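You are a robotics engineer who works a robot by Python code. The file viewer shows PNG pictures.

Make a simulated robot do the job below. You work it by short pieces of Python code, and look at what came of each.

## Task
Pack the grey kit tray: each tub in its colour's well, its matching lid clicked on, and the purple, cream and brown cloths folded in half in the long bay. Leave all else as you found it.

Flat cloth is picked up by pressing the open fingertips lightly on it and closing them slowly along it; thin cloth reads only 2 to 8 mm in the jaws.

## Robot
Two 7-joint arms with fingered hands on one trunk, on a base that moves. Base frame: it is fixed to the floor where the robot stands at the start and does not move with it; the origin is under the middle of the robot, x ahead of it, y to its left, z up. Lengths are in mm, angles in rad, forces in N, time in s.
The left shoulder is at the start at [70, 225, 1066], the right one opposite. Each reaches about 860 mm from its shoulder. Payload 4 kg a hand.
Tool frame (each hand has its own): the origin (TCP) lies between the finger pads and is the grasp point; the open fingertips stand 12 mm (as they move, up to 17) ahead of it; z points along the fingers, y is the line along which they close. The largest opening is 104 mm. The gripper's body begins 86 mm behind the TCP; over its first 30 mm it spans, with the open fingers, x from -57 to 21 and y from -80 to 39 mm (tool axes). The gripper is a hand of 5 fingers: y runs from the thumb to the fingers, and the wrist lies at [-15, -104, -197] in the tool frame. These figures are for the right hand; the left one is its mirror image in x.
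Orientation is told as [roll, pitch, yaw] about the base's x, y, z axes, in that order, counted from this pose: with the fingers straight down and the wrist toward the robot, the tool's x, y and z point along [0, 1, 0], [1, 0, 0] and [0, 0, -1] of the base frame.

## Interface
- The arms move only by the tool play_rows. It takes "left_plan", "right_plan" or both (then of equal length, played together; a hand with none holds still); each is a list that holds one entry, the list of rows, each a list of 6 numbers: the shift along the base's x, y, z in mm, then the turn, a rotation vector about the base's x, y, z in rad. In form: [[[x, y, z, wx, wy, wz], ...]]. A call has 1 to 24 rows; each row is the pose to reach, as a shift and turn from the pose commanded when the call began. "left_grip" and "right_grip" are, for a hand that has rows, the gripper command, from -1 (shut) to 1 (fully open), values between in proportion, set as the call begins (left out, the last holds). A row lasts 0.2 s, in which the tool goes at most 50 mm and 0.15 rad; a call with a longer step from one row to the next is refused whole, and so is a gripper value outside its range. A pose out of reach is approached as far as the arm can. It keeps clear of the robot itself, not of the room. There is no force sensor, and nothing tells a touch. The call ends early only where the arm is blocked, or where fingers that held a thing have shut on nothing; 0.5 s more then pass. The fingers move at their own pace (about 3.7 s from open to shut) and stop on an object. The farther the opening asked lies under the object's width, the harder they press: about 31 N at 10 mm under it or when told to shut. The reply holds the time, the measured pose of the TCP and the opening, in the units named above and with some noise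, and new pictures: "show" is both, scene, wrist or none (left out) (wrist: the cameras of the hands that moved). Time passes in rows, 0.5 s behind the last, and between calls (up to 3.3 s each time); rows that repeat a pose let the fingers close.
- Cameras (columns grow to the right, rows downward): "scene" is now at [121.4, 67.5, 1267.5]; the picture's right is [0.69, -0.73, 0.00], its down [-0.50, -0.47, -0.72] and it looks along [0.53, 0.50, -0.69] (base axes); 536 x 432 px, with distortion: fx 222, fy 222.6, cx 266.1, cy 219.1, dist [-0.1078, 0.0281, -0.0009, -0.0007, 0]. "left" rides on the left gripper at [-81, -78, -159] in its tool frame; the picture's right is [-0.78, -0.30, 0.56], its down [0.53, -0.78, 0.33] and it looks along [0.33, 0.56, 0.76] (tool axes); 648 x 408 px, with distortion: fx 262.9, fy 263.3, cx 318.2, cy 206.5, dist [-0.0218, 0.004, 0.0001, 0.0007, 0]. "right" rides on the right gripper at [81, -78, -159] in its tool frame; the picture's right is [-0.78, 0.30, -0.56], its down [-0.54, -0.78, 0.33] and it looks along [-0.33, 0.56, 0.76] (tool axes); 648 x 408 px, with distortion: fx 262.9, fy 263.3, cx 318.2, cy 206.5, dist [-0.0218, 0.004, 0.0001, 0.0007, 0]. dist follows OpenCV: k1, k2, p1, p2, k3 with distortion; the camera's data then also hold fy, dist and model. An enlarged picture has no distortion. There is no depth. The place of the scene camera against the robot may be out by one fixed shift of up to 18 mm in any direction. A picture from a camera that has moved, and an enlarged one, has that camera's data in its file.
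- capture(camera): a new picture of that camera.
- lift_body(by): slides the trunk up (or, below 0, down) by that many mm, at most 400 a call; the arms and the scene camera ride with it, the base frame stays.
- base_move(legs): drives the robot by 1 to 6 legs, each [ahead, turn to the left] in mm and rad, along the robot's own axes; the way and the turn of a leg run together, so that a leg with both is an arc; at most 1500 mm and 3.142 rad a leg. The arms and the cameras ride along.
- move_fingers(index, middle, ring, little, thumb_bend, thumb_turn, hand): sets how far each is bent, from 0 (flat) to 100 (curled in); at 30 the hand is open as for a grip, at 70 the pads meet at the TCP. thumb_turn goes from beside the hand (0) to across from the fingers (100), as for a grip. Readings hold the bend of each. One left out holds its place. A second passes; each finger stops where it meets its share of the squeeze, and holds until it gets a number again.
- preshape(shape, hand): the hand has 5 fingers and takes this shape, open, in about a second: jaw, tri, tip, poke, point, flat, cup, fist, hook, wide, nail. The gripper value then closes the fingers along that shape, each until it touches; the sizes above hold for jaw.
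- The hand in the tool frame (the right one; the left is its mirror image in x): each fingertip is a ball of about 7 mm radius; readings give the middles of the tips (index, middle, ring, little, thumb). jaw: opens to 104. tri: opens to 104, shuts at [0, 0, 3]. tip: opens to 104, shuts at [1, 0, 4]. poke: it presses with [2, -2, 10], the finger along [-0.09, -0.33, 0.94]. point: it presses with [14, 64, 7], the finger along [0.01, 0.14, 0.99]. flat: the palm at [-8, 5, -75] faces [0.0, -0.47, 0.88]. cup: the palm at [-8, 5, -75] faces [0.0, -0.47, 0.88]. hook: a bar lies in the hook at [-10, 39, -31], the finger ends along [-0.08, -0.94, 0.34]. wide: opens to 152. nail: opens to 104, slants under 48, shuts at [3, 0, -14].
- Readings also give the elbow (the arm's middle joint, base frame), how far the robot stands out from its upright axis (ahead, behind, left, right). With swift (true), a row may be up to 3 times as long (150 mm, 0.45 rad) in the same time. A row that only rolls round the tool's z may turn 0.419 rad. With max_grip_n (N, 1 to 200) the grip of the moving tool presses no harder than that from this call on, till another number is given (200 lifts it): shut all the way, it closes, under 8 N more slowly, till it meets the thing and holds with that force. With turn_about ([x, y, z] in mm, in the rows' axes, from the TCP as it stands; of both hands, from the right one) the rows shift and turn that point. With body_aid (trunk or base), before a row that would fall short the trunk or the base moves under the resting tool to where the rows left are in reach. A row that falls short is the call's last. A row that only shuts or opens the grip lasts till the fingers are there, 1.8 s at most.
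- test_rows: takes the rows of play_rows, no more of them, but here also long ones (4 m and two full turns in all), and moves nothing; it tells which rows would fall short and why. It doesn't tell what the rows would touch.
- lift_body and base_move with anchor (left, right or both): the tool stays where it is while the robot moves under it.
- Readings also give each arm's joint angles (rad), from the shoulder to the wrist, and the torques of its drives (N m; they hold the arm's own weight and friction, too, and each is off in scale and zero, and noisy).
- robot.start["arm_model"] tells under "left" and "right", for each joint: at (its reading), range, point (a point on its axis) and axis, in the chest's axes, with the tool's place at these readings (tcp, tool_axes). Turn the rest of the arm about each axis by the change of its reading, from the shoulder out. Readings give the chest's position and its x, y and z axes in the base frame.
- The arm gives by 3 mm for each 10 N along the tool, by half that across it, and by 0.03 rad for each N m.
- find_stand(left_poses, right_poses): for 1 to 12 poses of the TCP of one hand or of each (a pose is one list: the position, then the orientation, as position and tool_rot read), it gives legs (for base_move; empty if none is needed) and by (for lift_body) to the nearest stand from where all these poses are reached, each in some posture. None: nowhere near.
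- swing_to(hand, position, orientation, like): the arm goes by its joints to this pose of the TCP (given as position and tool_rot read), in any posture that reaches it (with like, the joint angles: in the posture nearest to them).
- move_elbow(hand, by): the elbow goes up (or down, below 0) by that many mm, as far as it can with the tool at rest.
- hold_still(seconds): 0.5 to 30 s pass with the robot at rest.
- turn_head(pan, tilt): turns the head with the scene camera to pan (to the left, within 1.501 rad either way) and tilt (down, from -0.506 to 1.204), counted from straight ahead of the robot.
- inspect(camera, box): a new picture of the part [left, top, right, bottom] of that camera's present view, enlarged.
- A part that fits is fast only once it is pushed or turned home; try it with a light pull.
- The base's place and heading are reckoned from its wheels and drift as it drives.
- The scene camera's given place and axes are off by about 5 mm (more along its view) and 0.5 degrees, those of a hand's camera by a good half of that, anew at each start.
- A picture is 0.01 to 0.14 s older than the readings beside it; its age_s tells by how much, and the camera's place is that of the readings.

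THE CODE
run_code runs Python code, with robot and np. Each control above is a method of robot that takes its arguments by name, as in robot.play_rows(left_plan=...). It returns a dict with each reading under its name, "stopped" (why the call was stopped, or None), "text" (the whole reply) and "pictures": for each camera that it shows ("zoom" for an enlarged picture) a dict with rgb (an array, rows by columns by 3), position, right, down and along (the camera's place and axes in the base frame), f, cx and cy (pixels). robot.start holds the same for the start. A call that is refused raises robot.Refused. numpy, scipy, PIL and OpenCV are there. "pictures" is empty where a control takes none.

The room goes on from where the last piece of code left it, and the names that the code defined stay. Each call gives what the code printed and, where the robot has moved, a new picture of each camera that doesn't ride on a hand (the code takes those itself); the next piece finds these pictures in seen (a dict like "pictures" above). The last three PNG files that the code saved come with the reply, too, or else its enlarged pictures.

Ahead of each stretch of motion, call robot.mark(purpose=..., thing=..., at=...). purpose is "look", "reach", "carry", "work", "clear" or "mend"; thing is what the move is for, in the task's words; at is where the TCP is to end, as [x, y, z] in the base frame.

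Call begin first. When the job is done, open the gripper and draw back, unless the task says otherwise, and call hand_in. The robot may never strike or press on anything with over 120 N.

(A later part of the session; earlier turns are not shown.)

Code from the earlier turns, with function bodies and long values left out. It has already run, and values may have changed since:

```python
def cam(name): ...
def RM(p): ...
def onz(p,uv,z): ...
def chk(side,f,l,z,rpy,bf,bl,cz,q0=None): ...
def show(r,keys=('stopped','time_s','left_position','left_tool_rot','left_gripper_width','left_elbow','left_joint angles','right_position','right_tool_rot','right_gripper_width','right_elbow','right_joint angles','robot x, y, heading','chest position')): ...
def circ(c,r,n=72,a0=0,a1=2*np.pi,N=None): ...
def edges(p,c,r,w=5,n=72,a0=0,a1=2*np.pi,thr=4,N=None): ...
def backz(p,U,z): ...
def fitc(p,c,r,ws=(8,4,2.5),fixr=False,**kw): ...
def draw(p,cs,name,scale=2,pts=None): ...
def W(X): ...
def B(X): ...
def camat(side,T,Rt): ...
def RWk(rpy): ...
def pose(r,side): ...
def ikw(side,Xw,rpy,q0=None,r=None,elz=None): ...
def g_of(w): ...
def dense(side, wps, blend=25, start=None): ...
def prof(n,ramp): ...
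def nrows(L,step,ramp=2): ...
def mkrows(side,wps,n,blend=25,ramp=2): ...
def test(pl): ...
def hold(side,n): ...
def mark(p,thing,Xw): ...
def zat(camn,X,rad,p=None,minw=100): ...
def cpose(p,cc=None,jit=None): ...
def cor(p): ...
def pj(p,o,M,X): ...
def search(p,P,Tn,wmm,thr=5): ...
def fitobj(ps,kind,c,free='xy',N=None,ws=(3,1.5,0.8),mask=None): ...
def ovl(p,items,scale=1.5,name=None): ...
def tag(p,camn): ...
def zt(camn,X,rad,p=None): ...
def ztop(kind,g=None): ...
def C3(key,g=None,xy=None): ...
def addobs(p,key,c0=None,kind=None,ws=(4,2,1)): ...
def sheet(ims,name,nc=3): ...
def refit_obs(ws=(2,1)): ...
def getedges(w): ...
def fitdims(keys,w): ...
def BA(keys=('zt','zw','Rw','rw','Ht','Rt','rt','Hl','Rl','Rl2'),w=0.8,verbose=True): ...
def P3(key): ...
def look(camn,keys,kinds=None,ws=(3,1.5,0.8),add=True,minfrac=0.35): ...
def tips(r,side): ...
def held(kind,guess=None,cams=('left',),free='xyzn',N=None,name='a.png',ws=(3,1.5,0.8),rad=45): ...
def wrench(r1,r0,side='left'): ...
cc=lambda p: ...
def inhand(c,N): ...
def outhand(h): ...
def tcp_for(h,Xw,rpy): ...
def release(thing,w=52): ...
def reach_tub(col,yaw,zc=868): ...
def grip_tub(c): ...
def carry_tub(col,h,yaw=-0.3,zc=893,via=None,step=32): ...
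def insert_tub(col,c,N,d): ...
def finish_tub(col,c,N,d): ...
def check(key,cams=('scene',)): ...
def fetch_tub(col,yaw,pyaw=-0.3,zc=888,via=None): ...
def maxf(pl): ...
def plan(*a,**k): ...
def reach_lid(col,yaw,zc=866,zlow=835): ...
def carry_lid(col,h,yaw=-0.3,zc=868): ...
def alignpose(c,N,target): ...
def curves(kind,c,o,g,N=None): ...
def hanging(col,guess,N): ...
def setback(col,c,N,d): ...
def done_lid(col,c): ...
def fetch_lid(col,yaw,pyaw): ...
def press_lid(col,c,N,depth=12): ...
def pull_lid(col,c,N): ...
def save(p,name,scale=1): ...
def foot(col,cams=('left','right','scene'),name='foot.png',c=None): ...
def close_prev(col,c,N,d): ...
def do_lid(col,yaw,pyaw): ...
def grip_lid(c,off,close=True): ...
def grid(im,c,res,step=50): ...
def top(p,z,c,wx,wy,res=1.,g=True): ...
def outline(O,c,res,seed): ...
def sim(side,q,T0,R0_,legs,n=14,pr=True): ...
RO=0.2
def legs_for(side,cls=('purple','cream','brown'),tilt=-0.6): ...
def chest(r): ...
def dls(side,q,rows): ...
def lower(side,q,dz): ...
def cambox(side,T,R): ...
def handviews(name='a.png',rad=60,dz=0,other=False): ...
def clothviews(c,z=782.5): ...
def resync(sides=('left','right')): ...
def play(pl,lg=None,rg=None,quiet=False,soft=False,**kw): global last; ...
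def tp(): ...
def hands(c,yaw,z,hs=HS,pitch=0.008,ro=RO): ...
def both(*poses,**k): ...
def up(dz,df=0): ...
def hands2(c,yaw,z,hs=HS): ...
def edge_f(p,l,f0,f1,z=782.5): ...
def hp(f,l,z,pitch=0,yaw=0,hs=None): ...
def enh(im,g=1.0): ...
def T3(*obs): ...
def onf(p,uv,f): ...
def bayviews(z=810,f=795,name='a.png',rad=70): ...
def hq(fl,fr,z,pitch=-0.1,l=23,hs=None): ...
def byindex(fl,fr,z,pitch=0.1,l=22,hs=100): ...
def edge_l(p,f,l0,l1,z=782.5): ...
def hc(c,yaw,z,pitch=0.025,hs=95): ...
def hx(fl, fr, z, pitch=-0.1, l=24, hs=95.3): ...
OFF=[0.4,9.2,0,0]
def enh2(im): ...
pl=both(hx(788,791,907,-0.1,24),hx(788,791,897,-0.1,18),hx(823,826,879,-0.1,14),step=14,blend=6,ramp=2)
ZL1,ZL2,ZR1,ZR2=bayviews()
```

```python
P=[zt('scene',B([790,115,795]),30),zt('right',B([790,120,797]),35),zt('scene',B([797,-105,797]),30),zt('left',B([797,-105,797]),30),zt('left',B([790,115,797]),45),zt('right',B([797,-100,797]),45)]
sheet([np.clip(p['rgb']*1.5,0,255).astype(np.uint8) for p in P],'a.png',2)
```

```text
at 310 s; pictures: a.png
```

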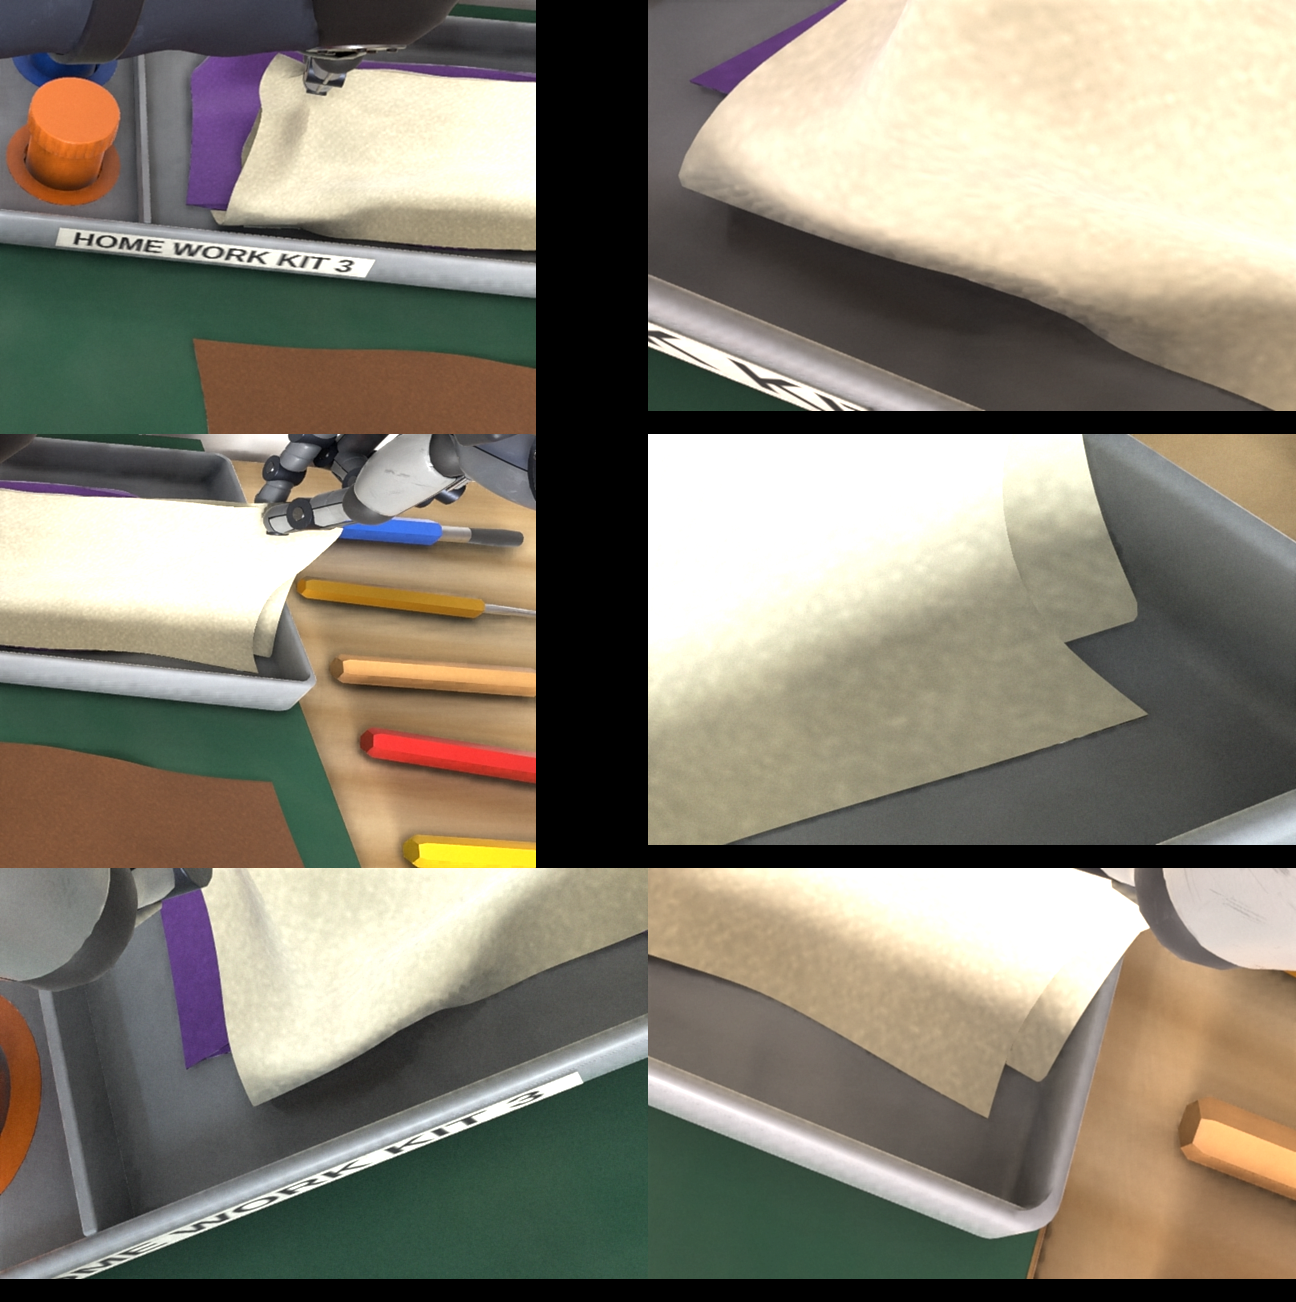

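```python
mark('mend','cream cloth',[834,13,882])
def hy(L_,R2,pitch=-0.1,lr=-81.3,sp=190.6):
    d=np.sqrt(sp**2-(L_[0]-R2[0])**2-(L_[1]-R2[1])**2)
    return {'left':([L_[0]-OFF[0],lr+d,L_[1]],[-RO,pitch,0]),'right':([R2[0]-OFF[1],lr,R2[1]],[RO,pitch,0])}
pl=both(hy((800,900),(814,887)),hy((779,908),(803,892)),hy((790,904),(808,891)),hy((816,897),(822,887)),hy((836,883),(836,878)),step=13,blend=5,ramp=2); print(len(pl['left']))
r=play(pl,soft=True)
ZL1,ZL2,ZR1,ZR2=bayviews()
sheet([np.clip(p['rgb']*1.3,0,255).astype(np.uint8) for p in (ZL1,ZL2,ZR1,ZR2)],'a.png',2)
```

```text
11
left at [836.2 109.2 883.2] err [ 0.6 -0.   0.2] [-0.001 -0.001  0.   ] w 5.9 elbow [ 610.  455. 1093.] t 312.3
right at [826.6 -81.8 877.6] err [-0.2 -0.5 -0.4] [0.002 0.002 0.001] w 9.9 elbow [ 426. -244. 1144.] t 312.3
at 312 s; pictures: scene, a.png
```

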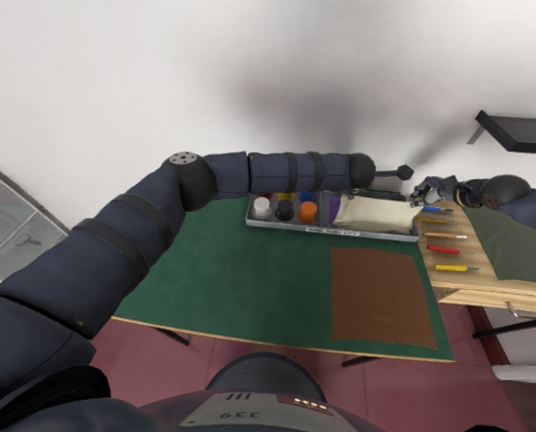

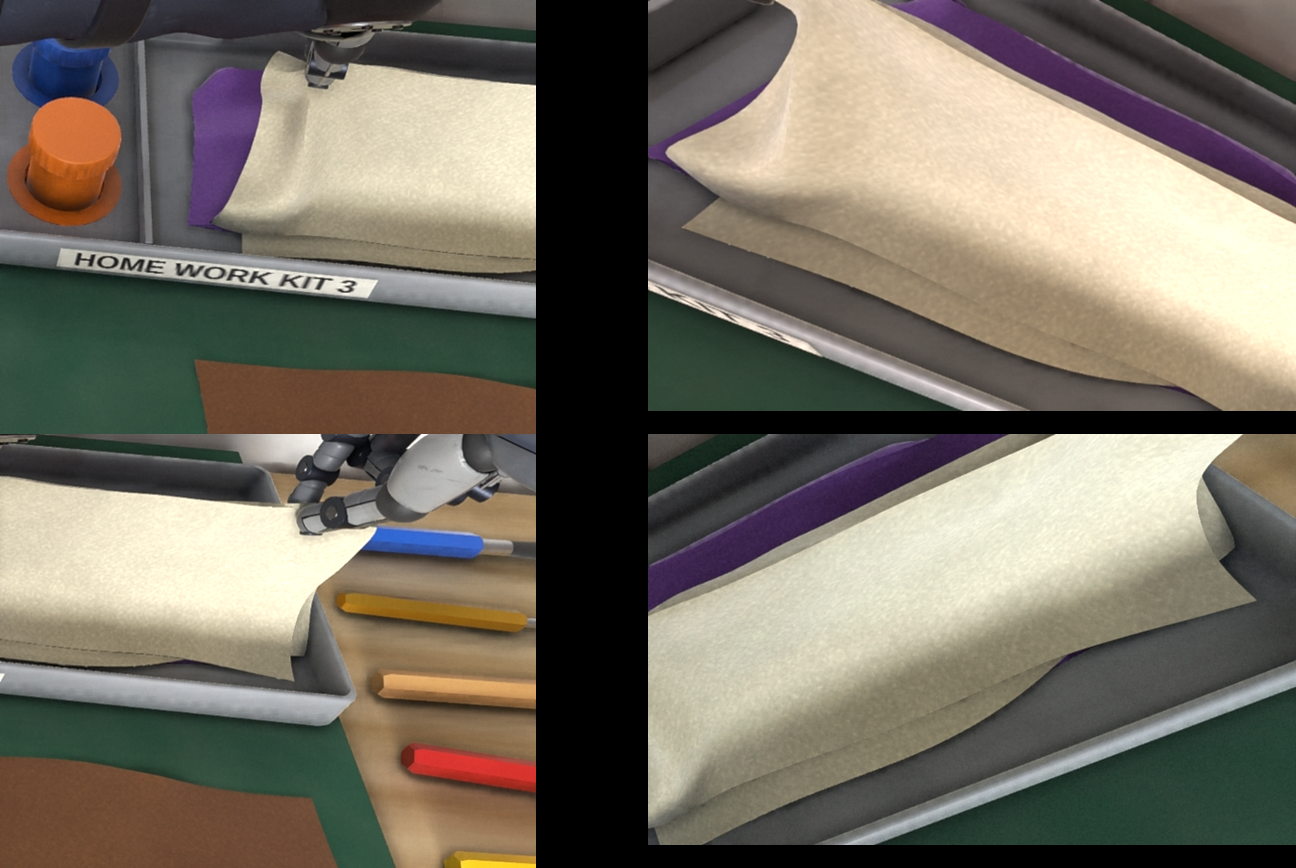

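```python
print('far L',T3((ZL1,(243,252)),(ZL2,(682-648,230))))
print('near L knee',T3((ZL1,(213,220)),(ZL2,(667-648,151))))
print('near R',T3((ZR1,(294,680-434)),(ZR2,(1256-648,600-434))))
print('far R',T3((ZR1,(306,655-434)),(ZR2,(1234-648,548-434))))
L=tag(cam('left'),'left'); R_=tag(cam('right'),'right'); S=zt('scene',B([850,25,790]),200)
sheet([top(p,789,(830,18),320,160,0.5) for p in (L,R_,S)],'b.png',2)
P=[zt('scene',B([800,125,795]),30),zt('right',B([800,125,797]),30),zt('left',B([800,125,797]),30),zt('left',B([807,-105,797]),30)]
sheet([np.clip(p['rgb']*1.4,0,255).astype(np.uint8) for p in P],'a.png',2)
```

```text
far L (array([783.3, 123.6, 786.6]), [1.1, 1.1])
near L knee (array([800., 141., 794.]), [1.5, 1.5])
near R (array([ 792.1, -107.5,  786.2]), [0.3, 0.3])
far R (array([ 810.6, -118.1,  786.7]), [0.5, 0.5])
at 312 s; pictures: b.png, a.png
```

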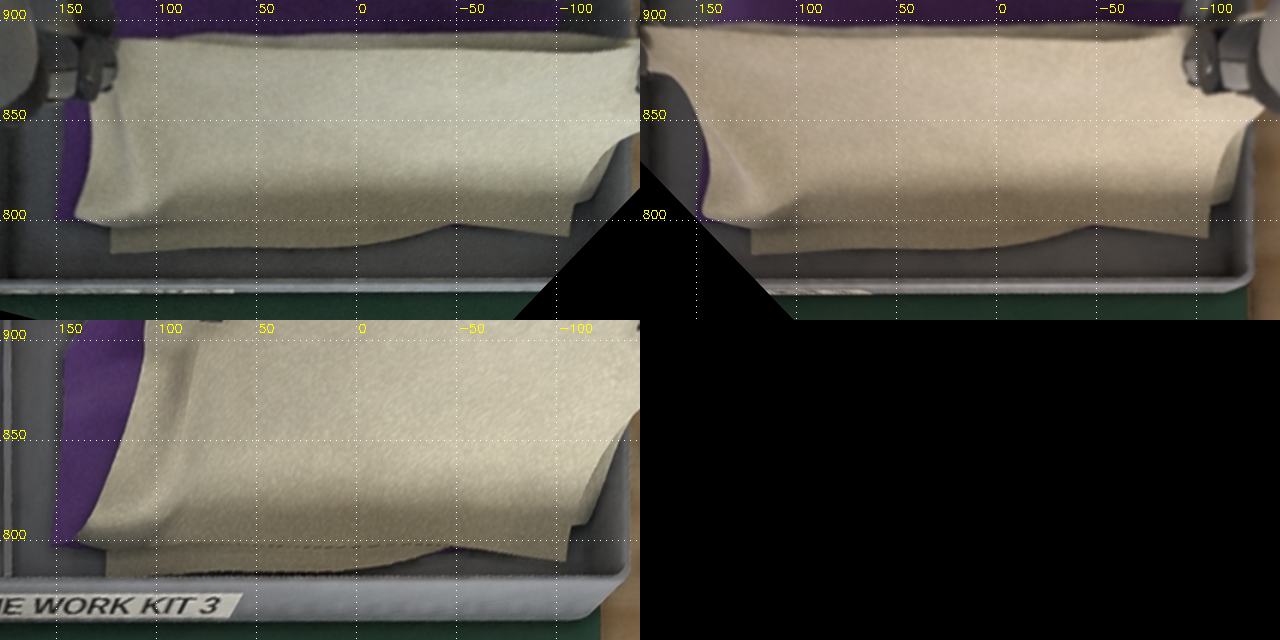

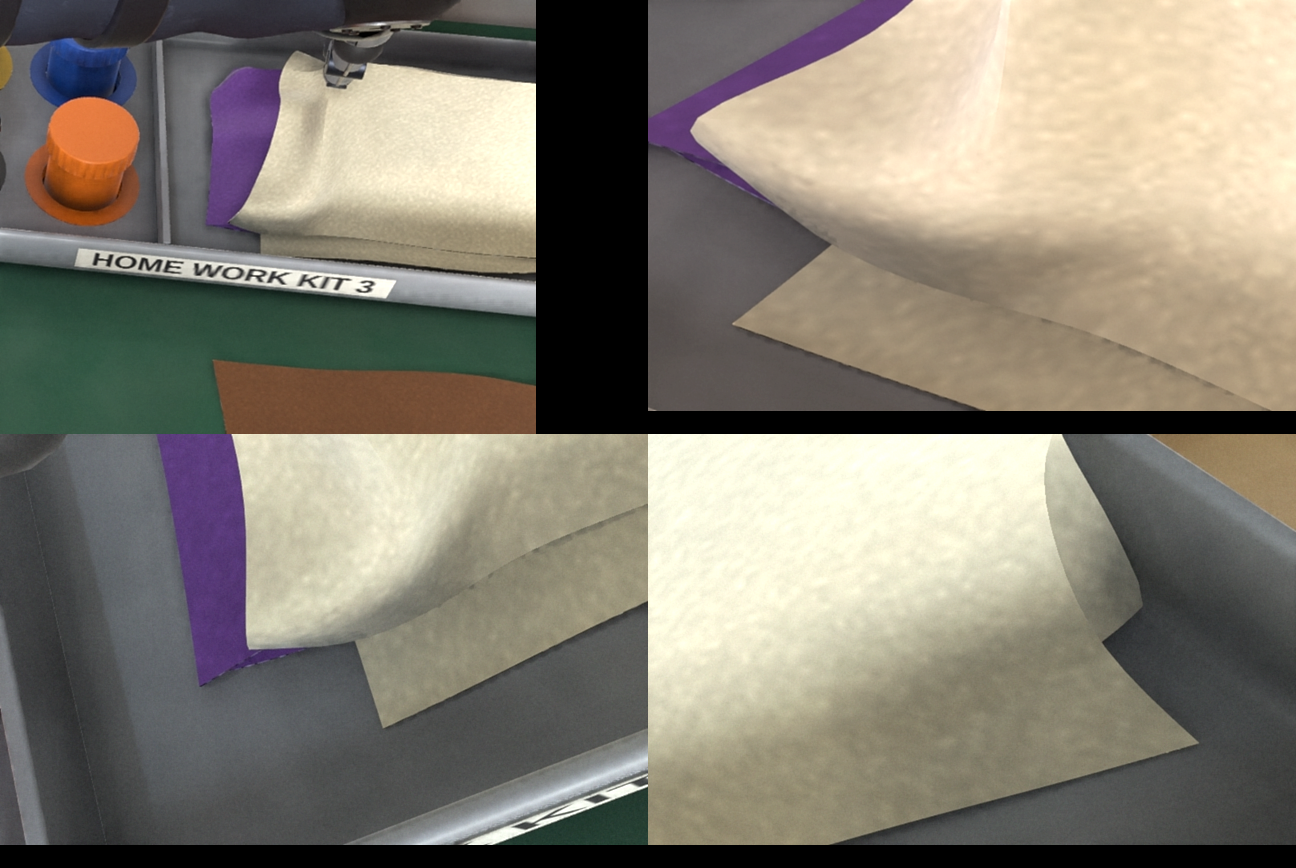

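```python
mark('mend','cream cloth',[812,44,914])
pl=both(hx(822,818,905,-0.1,18),hx(808,795,934,-0.1,32),hx(806,792,935,-0.1,44),hx(807,792,926,-0.1,44),hx(826,800,914,-0.1,44),step=18,blend=7,ramp=2); print(len(pl['left']))
r=play(pl,soft=True)
ZL1,ZL2,ZR1,ZR2=bayviews()
sheet([np.clip(p['rgb']*1.3,0,255).astype(np.uint8) for p in (ZL1,ZL2,ZR1,ZR2)],'a.png',2)
```

```text
8
left at [825.6 139.4 913.9] err [-0.   0.1 -0.1] [-0.001 -0.001  0.   ] w 5.9 elbow [ 616.  491. 1111.] t 314.3
right at [791.2 -51.3 913.7] err [ 0.4  0.  -0.3] [0.001 0.002 0.001] w 9.2 elbow [ 402. -254. 1153.] t 314.3
at 315 s; pictures: scene, a.png
```

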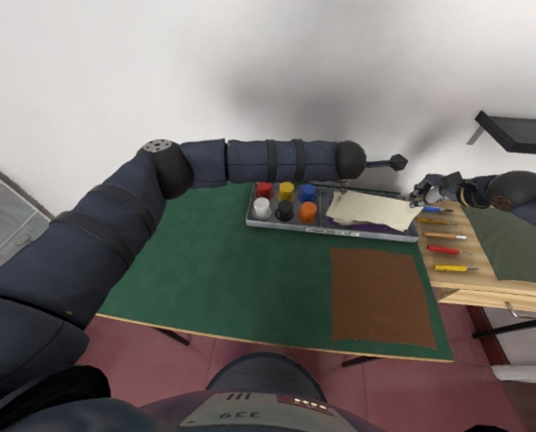

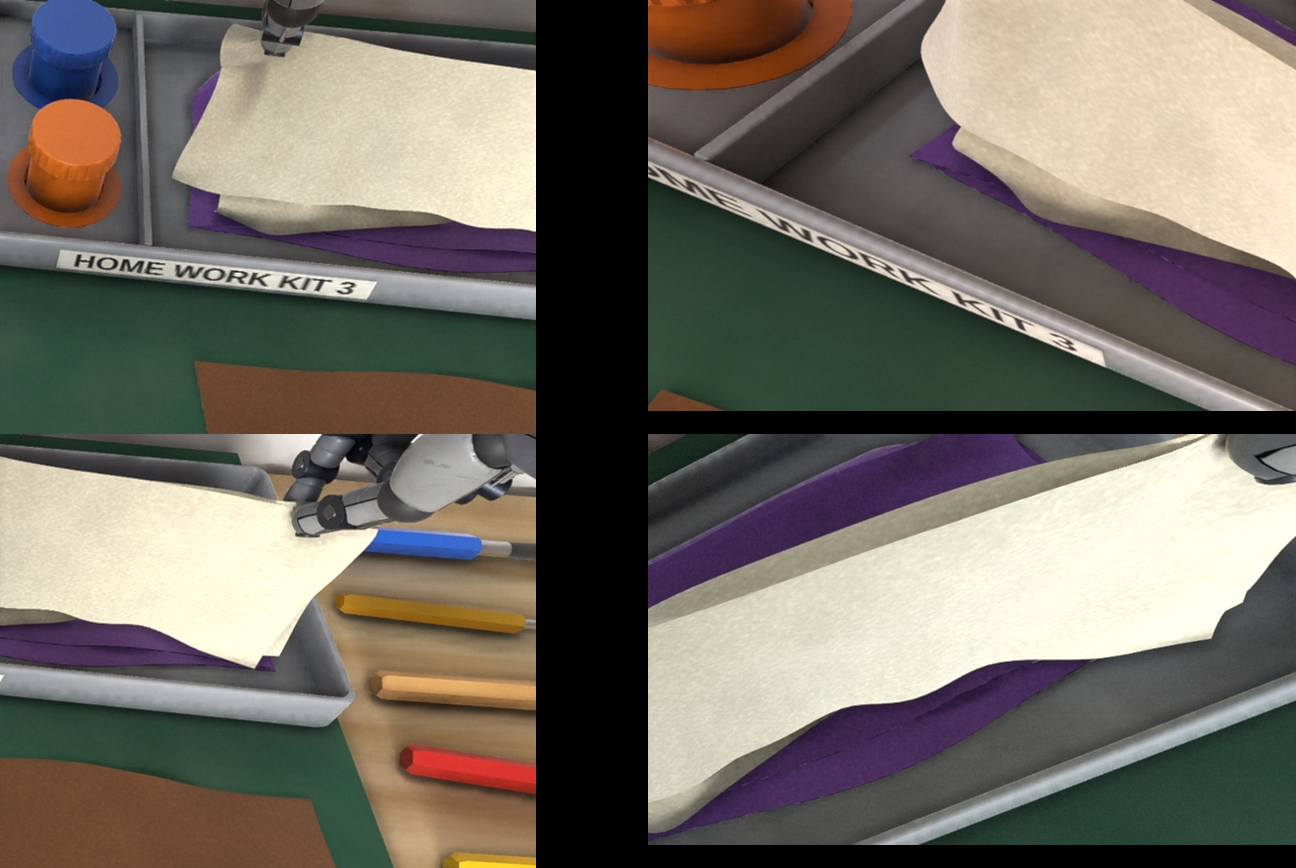

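```python
P=[zt('scene',B([808,130,795]),30),zt('right',B([808,130,797]),30),zt('left',B([808,130,797]),35),zt('left',B([797,-85,800]),30)]
sheet([np.clip(p['rgb']*1.4,0,255).astype(np.uint8) for p in P],'a.png',2)
print('near L',T3((ZL1,(173,178)),(ZL2,(921-648,50))))
print('far L knee',T3((ZL1,(218,211)),(ZL2,(952-648,143))))
print('far 2',T3((ZL1,(270,234)),(ZL2,(1040-648,217))))
print('near R',T3((ZR1,(255,667-434)),(ZR2,(1212-648,638-434))))
print('far R',T3((ZR1,(277,656-434)),(ZR2,(1243-648,602-434))))
for uv in [(1040,217),(1130,238),(1220,258),(1290,275)]: print('far',W(onz(cor(ZL2),(uv[0]-648,uv[1]),789)).round(1))
```

```text
near L (array([822.5, 163.5, 803.9]), [4.1, 4.1])
far L knee (array([803.2, 138.9, 798.9]), [1.2, 1.2])
far 2 (array([798.5, 108.3, 787.4]), [0.3, 0.3])
near R (array([786.6, -77.4, 802.6]), [0.3, 0.3])
far R (array([791.7, -88.3, 808.2]), [0.8, 0.8])
far [797.6 107.5 789. ]
far [803.7  80.6 789. ]
far [810.4  52.1 789. ]
far [815.5  28.2 789. ]
at 320 s; pictures: a.png
```

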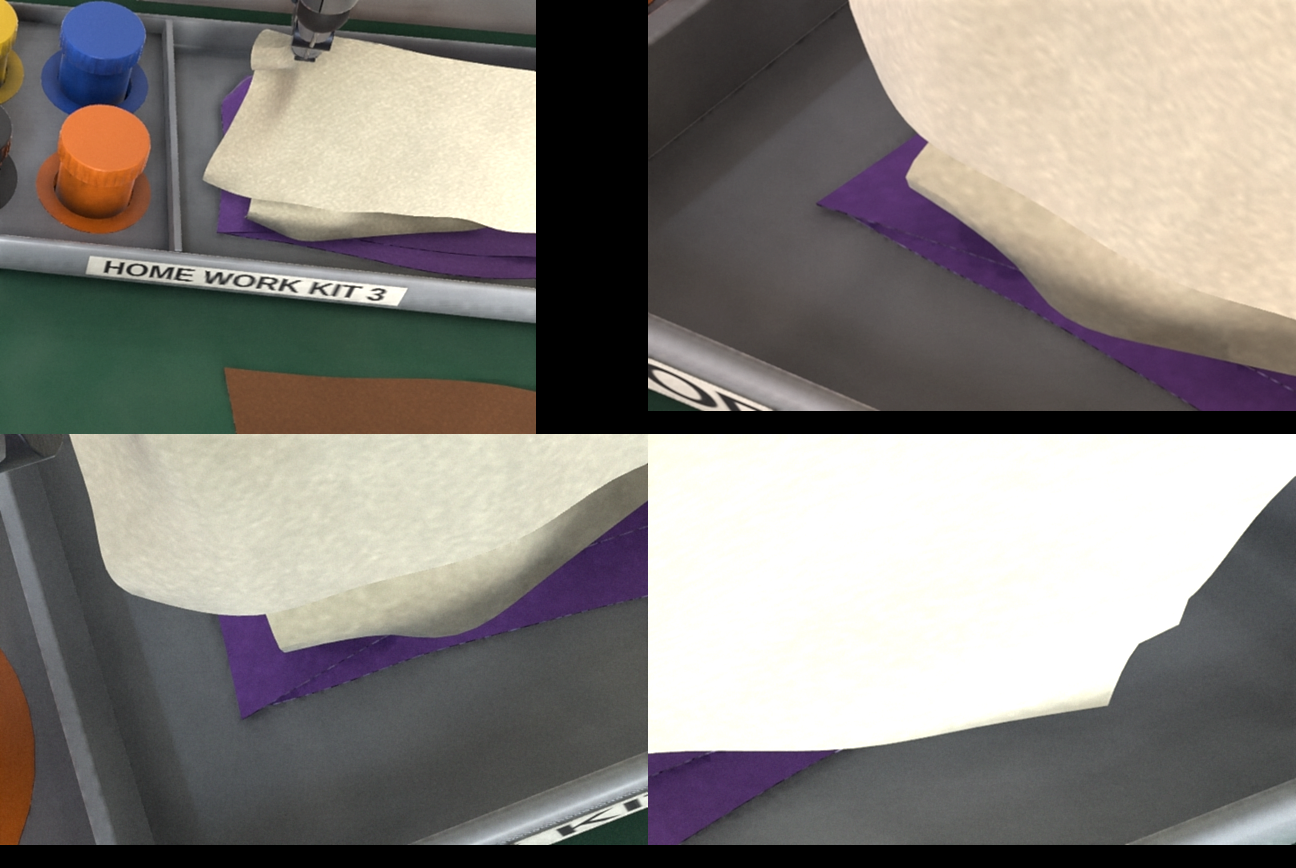

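```python
mark('mend','cream cloth',[858,131,917])
pl=both(hy((858,917),(803,917),lr=-51.3),step=14,blend=5,ramp=2); print(len(pl['left']))
r=play(pl,soft=True)
ZL1,ZL2,ZR1,ZR2=bayviews()
sheet([np.clip(p['rgb']*1.3,0,255).astype(np.uint8) for p in (ZL1,ZL2,ZR1,ZR2)],'a.png',2)
```

```text
5
left at [857.3 130.9 917.1] err [-0.3 -0.3  0.1] [-0.001  0.001  0.   ] w 5.9 elbow [ 614.  471. 1111.] t 321.1
right at [793.8 -51.7 916.6] err [ 0.  -0.4 -0.4] [0.001 0.001 0.001] w 9.2 elbow [ 403. -253. 1154.] t 321.1
at 322 s; pictures: scene, a.png
```

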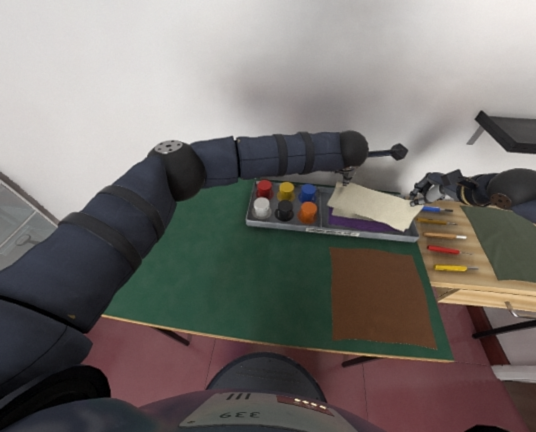

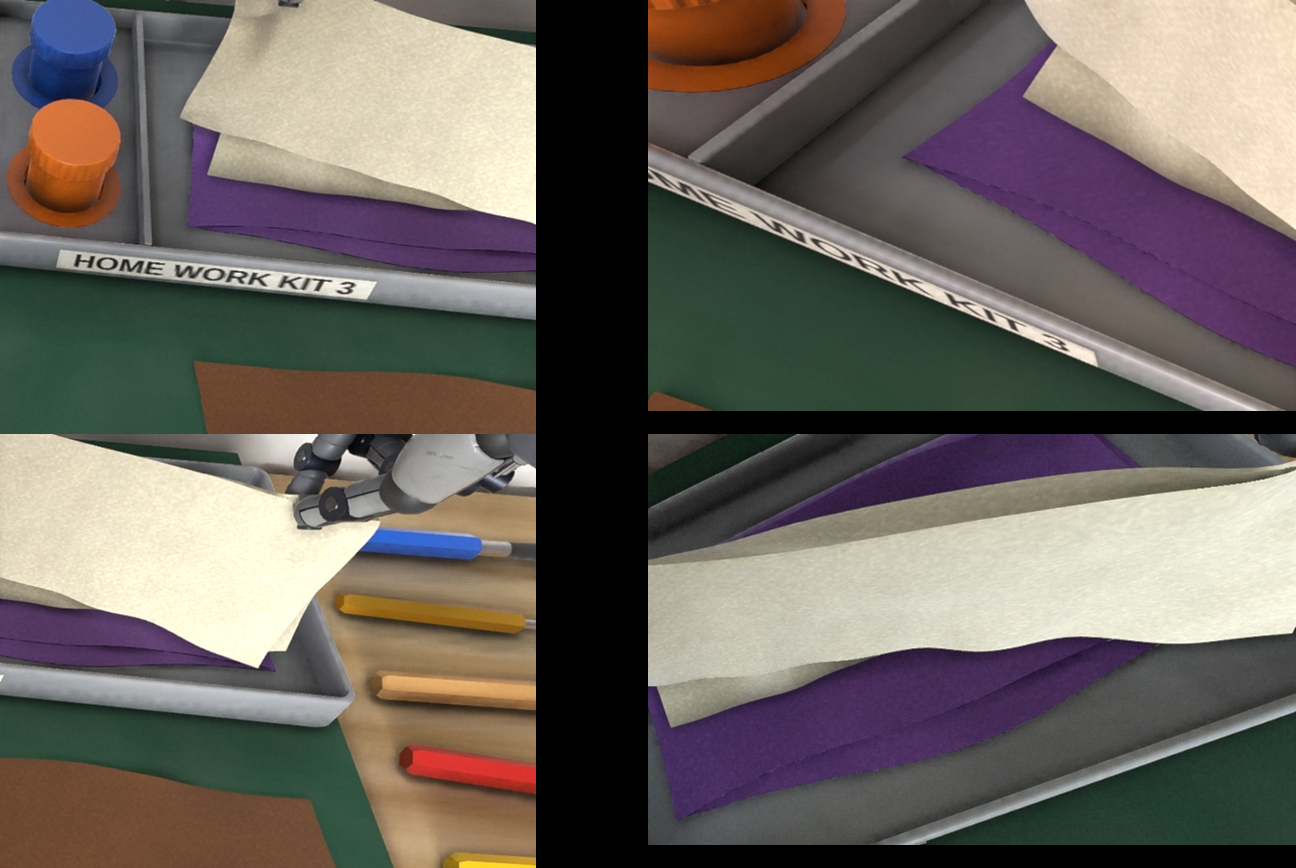

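```python
print('far L',T3((ZL1,(207,174)),(ZL2,(1023-648,97))))
mark('work','cream cloth',[838,138,898])
k=dict(lr=-51.3)
pl=both(hy((835,910),(798,914),**k),hy((789,908),(791,909),**k),hy((800,903),(796,904),**k),hy((840,898),(815,895),**k),step=14,blend=5,ramp=2); print(len(pl['left']))
r=play(pl,soft=True)
ZL1,ZL2,ZR1,ZR2=bayviews()
sheet([np.clip(p['rgb']*1.3,0,255).astype(np.uint8) for p in (ZL1,ZL2,ZR1,ZR2)],'a.png',2)
L=tag(cam('left'),'left'); R_=tag(cam('right'),'right'); S=zt('scene',B([850,25,790]),200)
sheet([top(p,790,(830,30),320,160,0.5) for p in (L,R_,S)],'b.png',2)
```

```text
far L (array([836.3, 139.6, 787.6]), [0.3, 0.3])
11
left at [839.7 137.2 897.7] err [ 0.1 -0.4 -0.3] [-0.001 -0.001  0.   ] w 5.9 elbow [ 614.  484. 1099.] t 325.0
right at [806.2 -51.8 894.7] err [ 0.4 -0.5 -0.3] [0.002 0.002 0.001] w 8.9 elbow [ 417. -248. 1147.] t 325.0
at 327 s; pictures: scene, a.png, b.png
```

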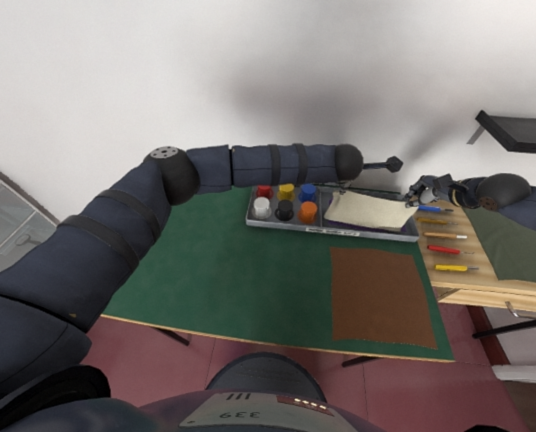

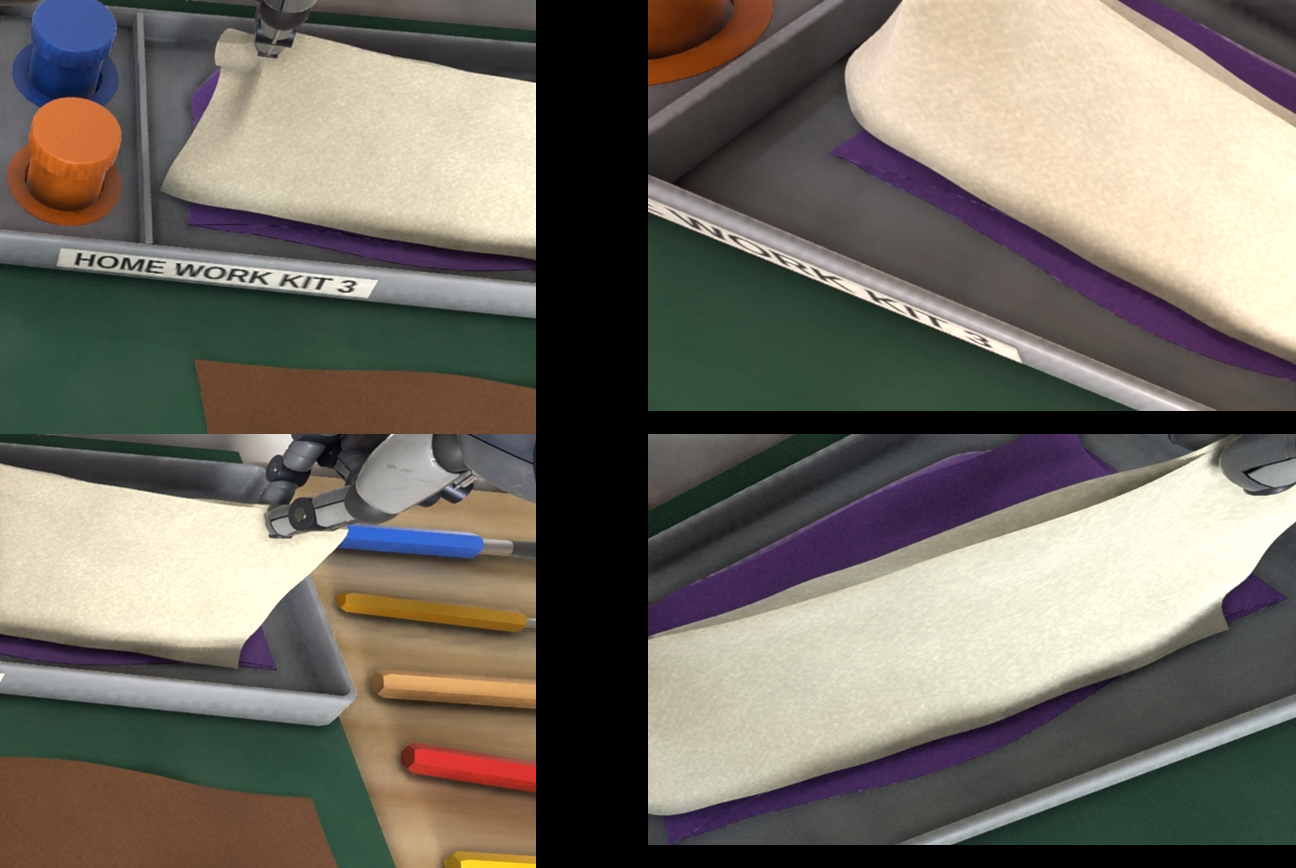

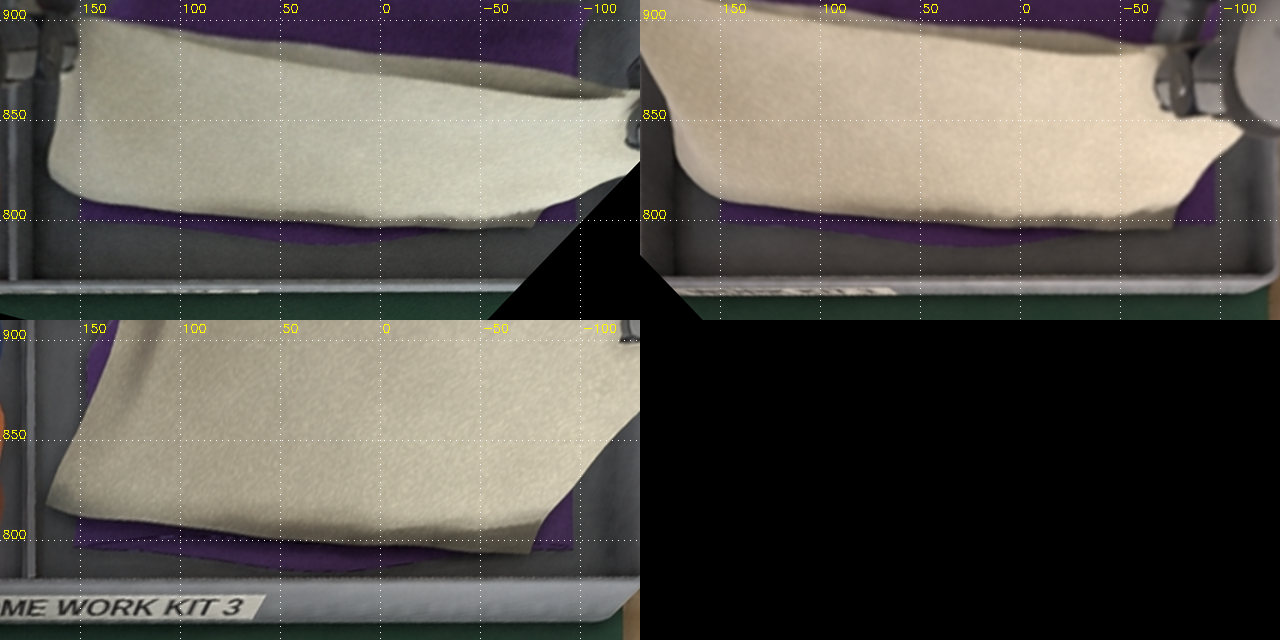

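```python
mark('mend','cream cloth',[811,44,915])
pl=both(hx(828,808,922,-0.1,43),hx(800,792,940,-0.1,43),hx(782,786,938,-0.1,43),hx(783,786,928,-0.1,43),hx(811,803,915,-0.1,43),step=16,blend=7,ramp=2); print(len(pl['left']))
r=play(pl,soft=True)
ZL1,ZL2,ZR1,ZR2=bayviews()
sheet([np.clip(p['rgb']*1.3,0,255).astype(np.uint8) for p in (ZL1,ZL2,ZR1,ZR2)],'a.png',2)
L=tag(cam('left'),'left'); R_=tag(cam('right'),'right'); S=zt('scene',B([850,25,790]),200)
sheet([top(p,788,(830,30),320,160,0.5) for p in (L,R_,S)],'b.png',2)
```

```text
10
left at [811.2 138.  914.6] err [ 0.6 -0.3 -0.4] [-0.001 -0.001  0.   ] w 5.9 elbow [ 616.  494. 1110.] t 330.0
right at [794.4 -52.7 914.8] err [ 0.6 -0.4 -0.2] [0.001 0.002 0.001] w 8.9 elbow [ 404. -252. 1154.] t 330.0
at 332 s; pictures: scene, a.png, b.png
```

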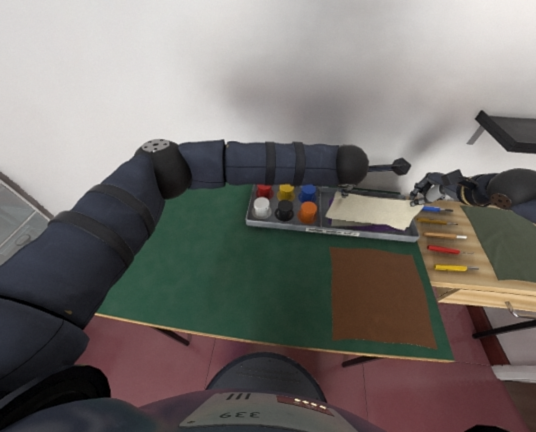

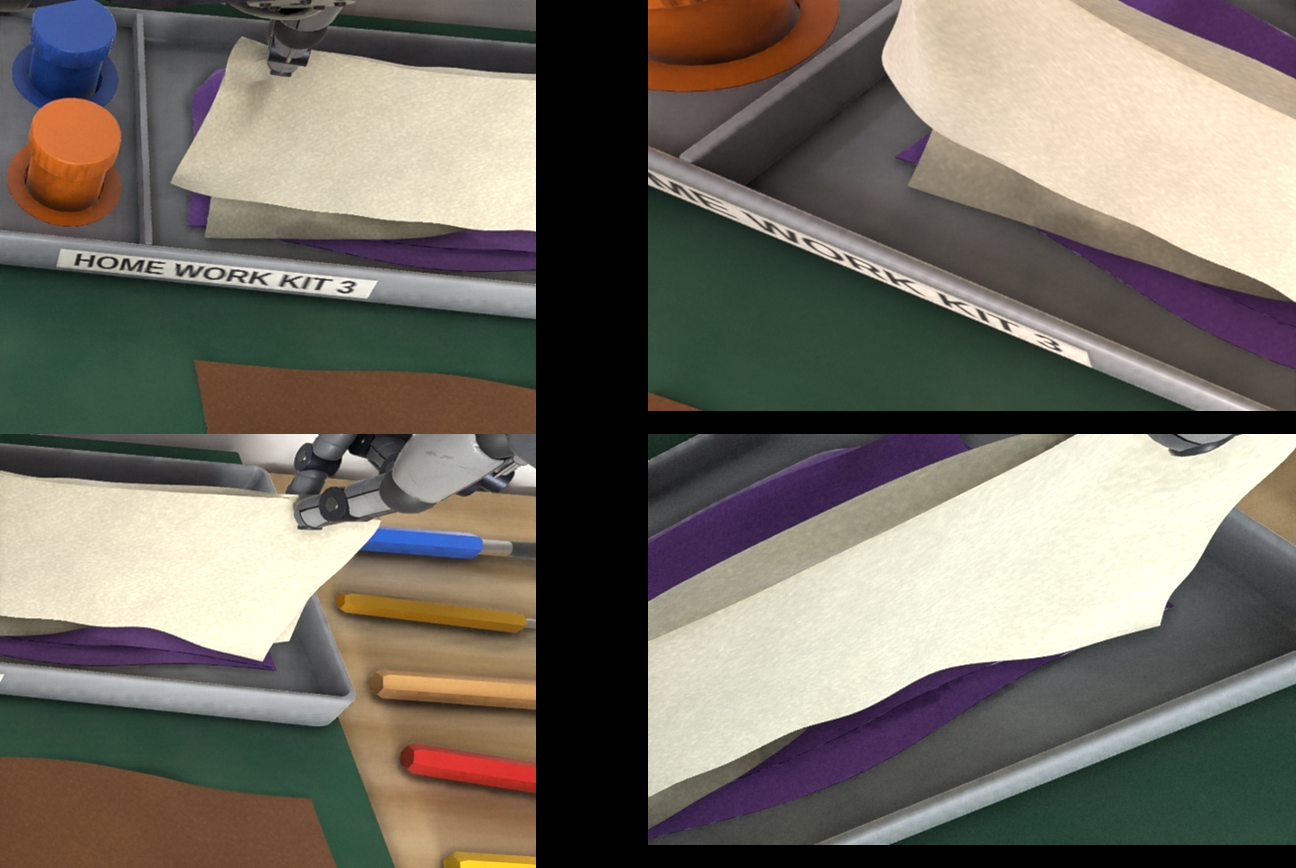

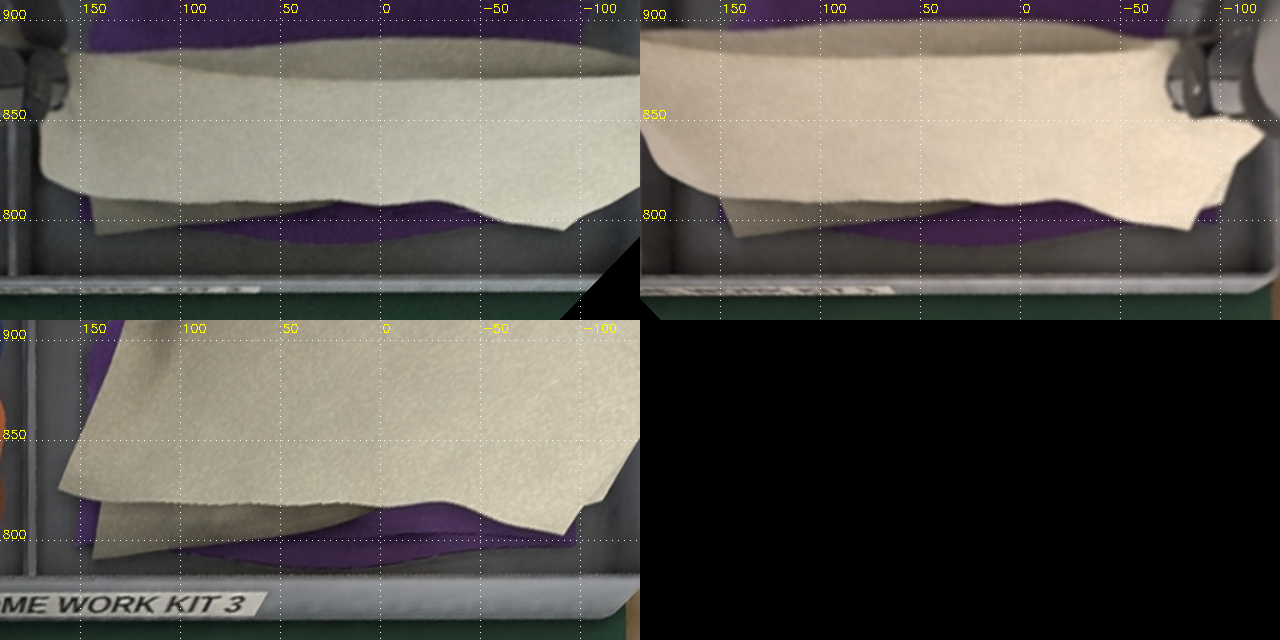

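```python
mark('work','cream cloth',[826,41,882])
pl=both(hx(783,785,914,-0.1,43),hx(786,790,902,-0.1,42),hx(826,828,882,-0.1,39),step=14,blend=6,ramp=2); print(len(pl['left']))
r=play(pl,soft=True)
ZL1,ZL2,ZR1,ZR2=bayviews()
sheet([np.clip(p['rgb']*1.3,0,255).astype(np.uint8) for p in (ZL1,ZL2,ZR1,ZR2)],'a.png',2)
L=tag(cam('left'),'left'); R_=tag(cam('right'),'right'); S=zt('scene',B([850,25,790]),200)
sheet([top(p,788,(830,30),320,160,0.5) for p in (L,R_,S)],'b.png',2)
```

```text
8
left at [825.9 134.  881.6] err [ 0.3 -0.3 -0.4] [-0.001 -0.001  0.   ] w 5.9 elbow [ 613.  484. 1093.] t 333.9
right at [819.1 -56.1 882.1] err [0.3 0.2 0.1] [0.002 0.002 0.003] w 8.9 elbow [ 428. -242. 1145.] t 333.9
at 334 s; pictures: scene, a.png, b.png
```

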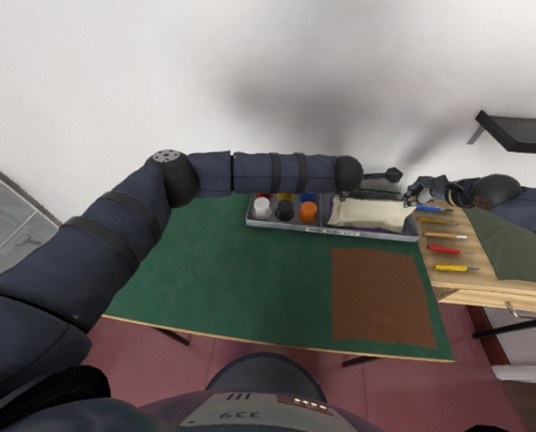

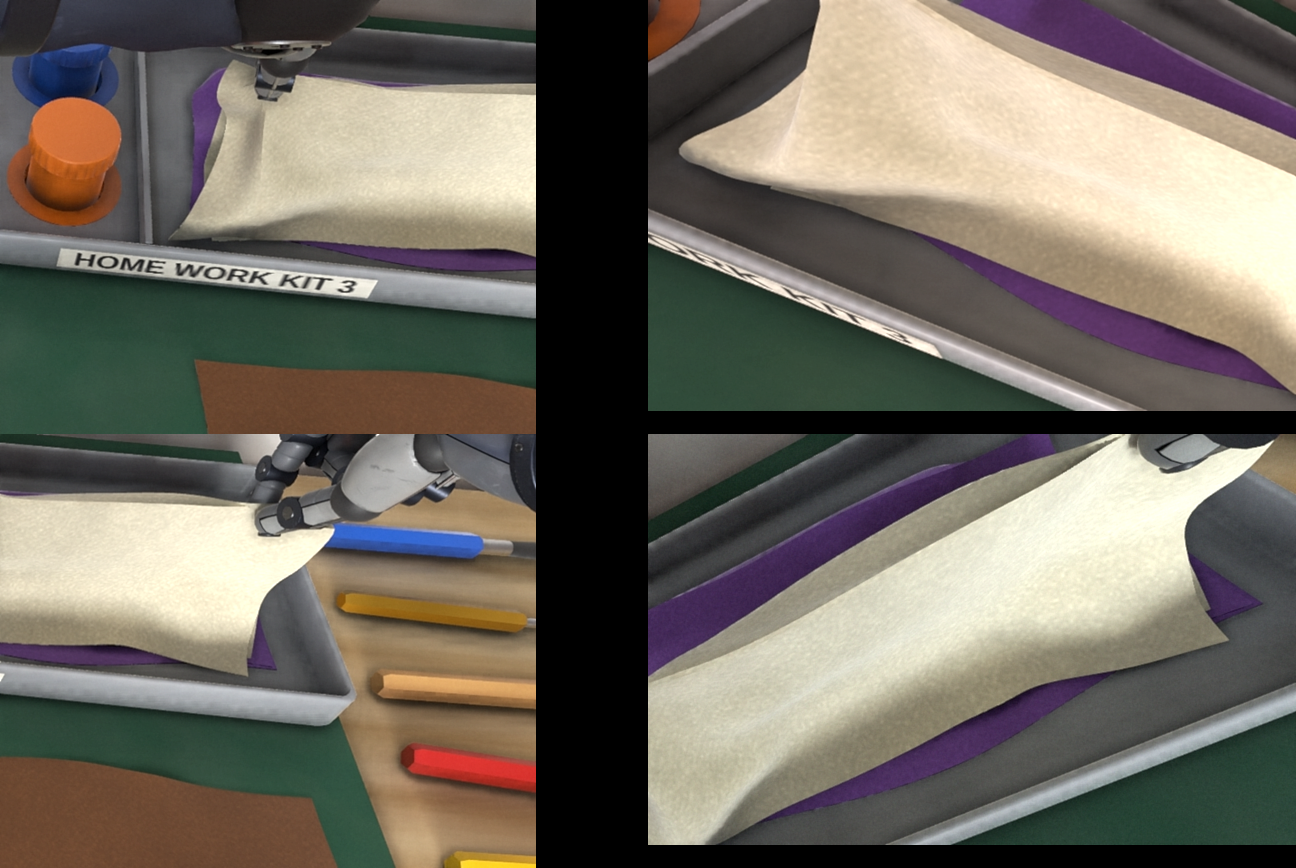

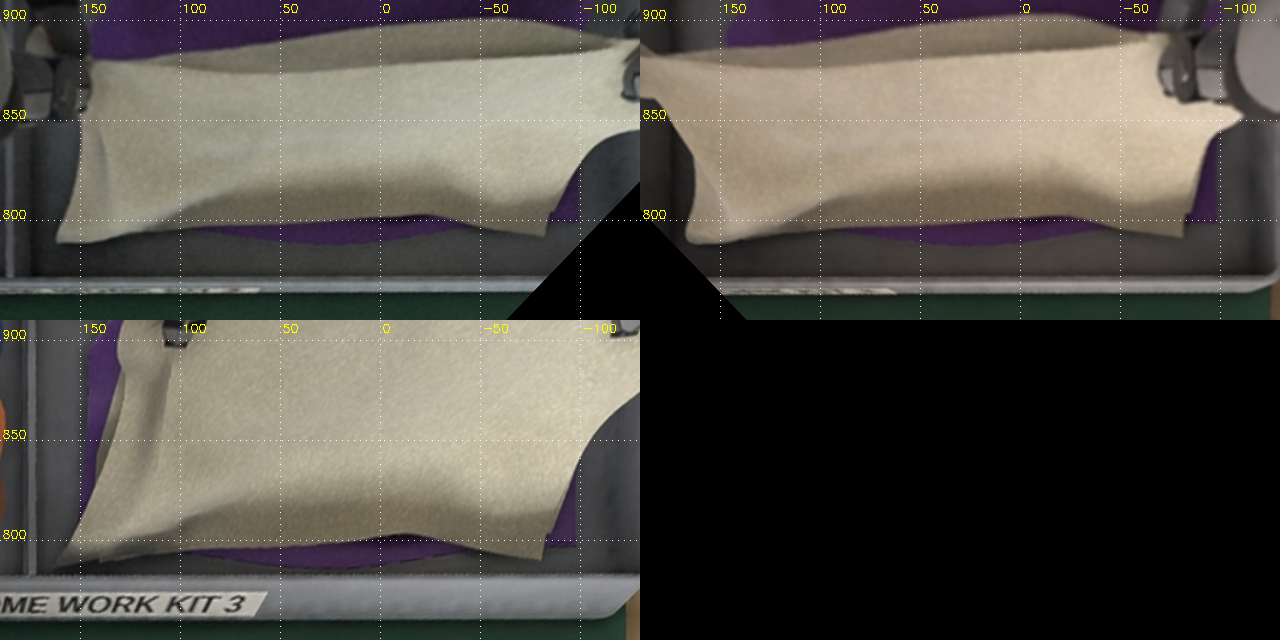

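```python
mark('work','cream cloth',[898,29,814])
pl=both(hx(868,866,862,-0.08,35),hx(892,892,836,-0.05,31),hx(902,904,815,-0.03,29),step=16,blend=15,ramp=2); print(len(pl['left']))
test(pl)
r=play(pl,soft=True); tp()
ZL1,ZL2,ZR1,ZR2=bayviews(z=795,f=850,rad=80)
sheet([np.clip(p['rgb']*1.3,0,255).astype(np.uint8) for p in (ZL1,ZL2,ZR1,ZR2)],'a.png',2)
L=tag(cam('left'),'left'); R_=tag(cam('right'),'right'); S=zt('scene',B([850,25,790]),200)
sheet([top(p,791,(850,30),320,190,0.5) for p in (L,R_,S)],'b.png',2)
```

```text
9
every row is in reach
left fingertips at the last pose, as now bent (base frame): [[800.0, 448.0, 813.0], [782.0, 464.0, 871.0], [774.0, 480.0, 875.0], [768.0, 491.0, 876.0], [787.0, 443.0, 813.0]]
right fingertips at the last pose, as now bent (base frame): [[872.0, 274.0, 813.0], [860.0, 247.0, 871.0], [865.0, 230.0, 875.0], [869.0, 218.0, 876.0], [859.0, 268.0, 814.0]]
left at [901.2 124.3 814.5] err [-0.4 -0.  -0.5] [-0.002 -0.005  0.003] w 5.9 elbow [ 591.  408. 1063.] t 336.2
right at [894.6 -66.5 814.8] err [-0.2 -0.2 -0.2] [0.003 0.    0.001] w 8.9 elbow [ 506. -191. 1119.] t 336.2
  left index/thumb [[907.5, 123.0, 811.7], [894.4, 122.8, 812.2]] [70. 68.]
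  right index/thumb [[912.1, -66.2, 812.2], [897.1, -65.9, 814.0]] [63. 70.]
at 336 s; pictures: scene, a.png, b.png
```

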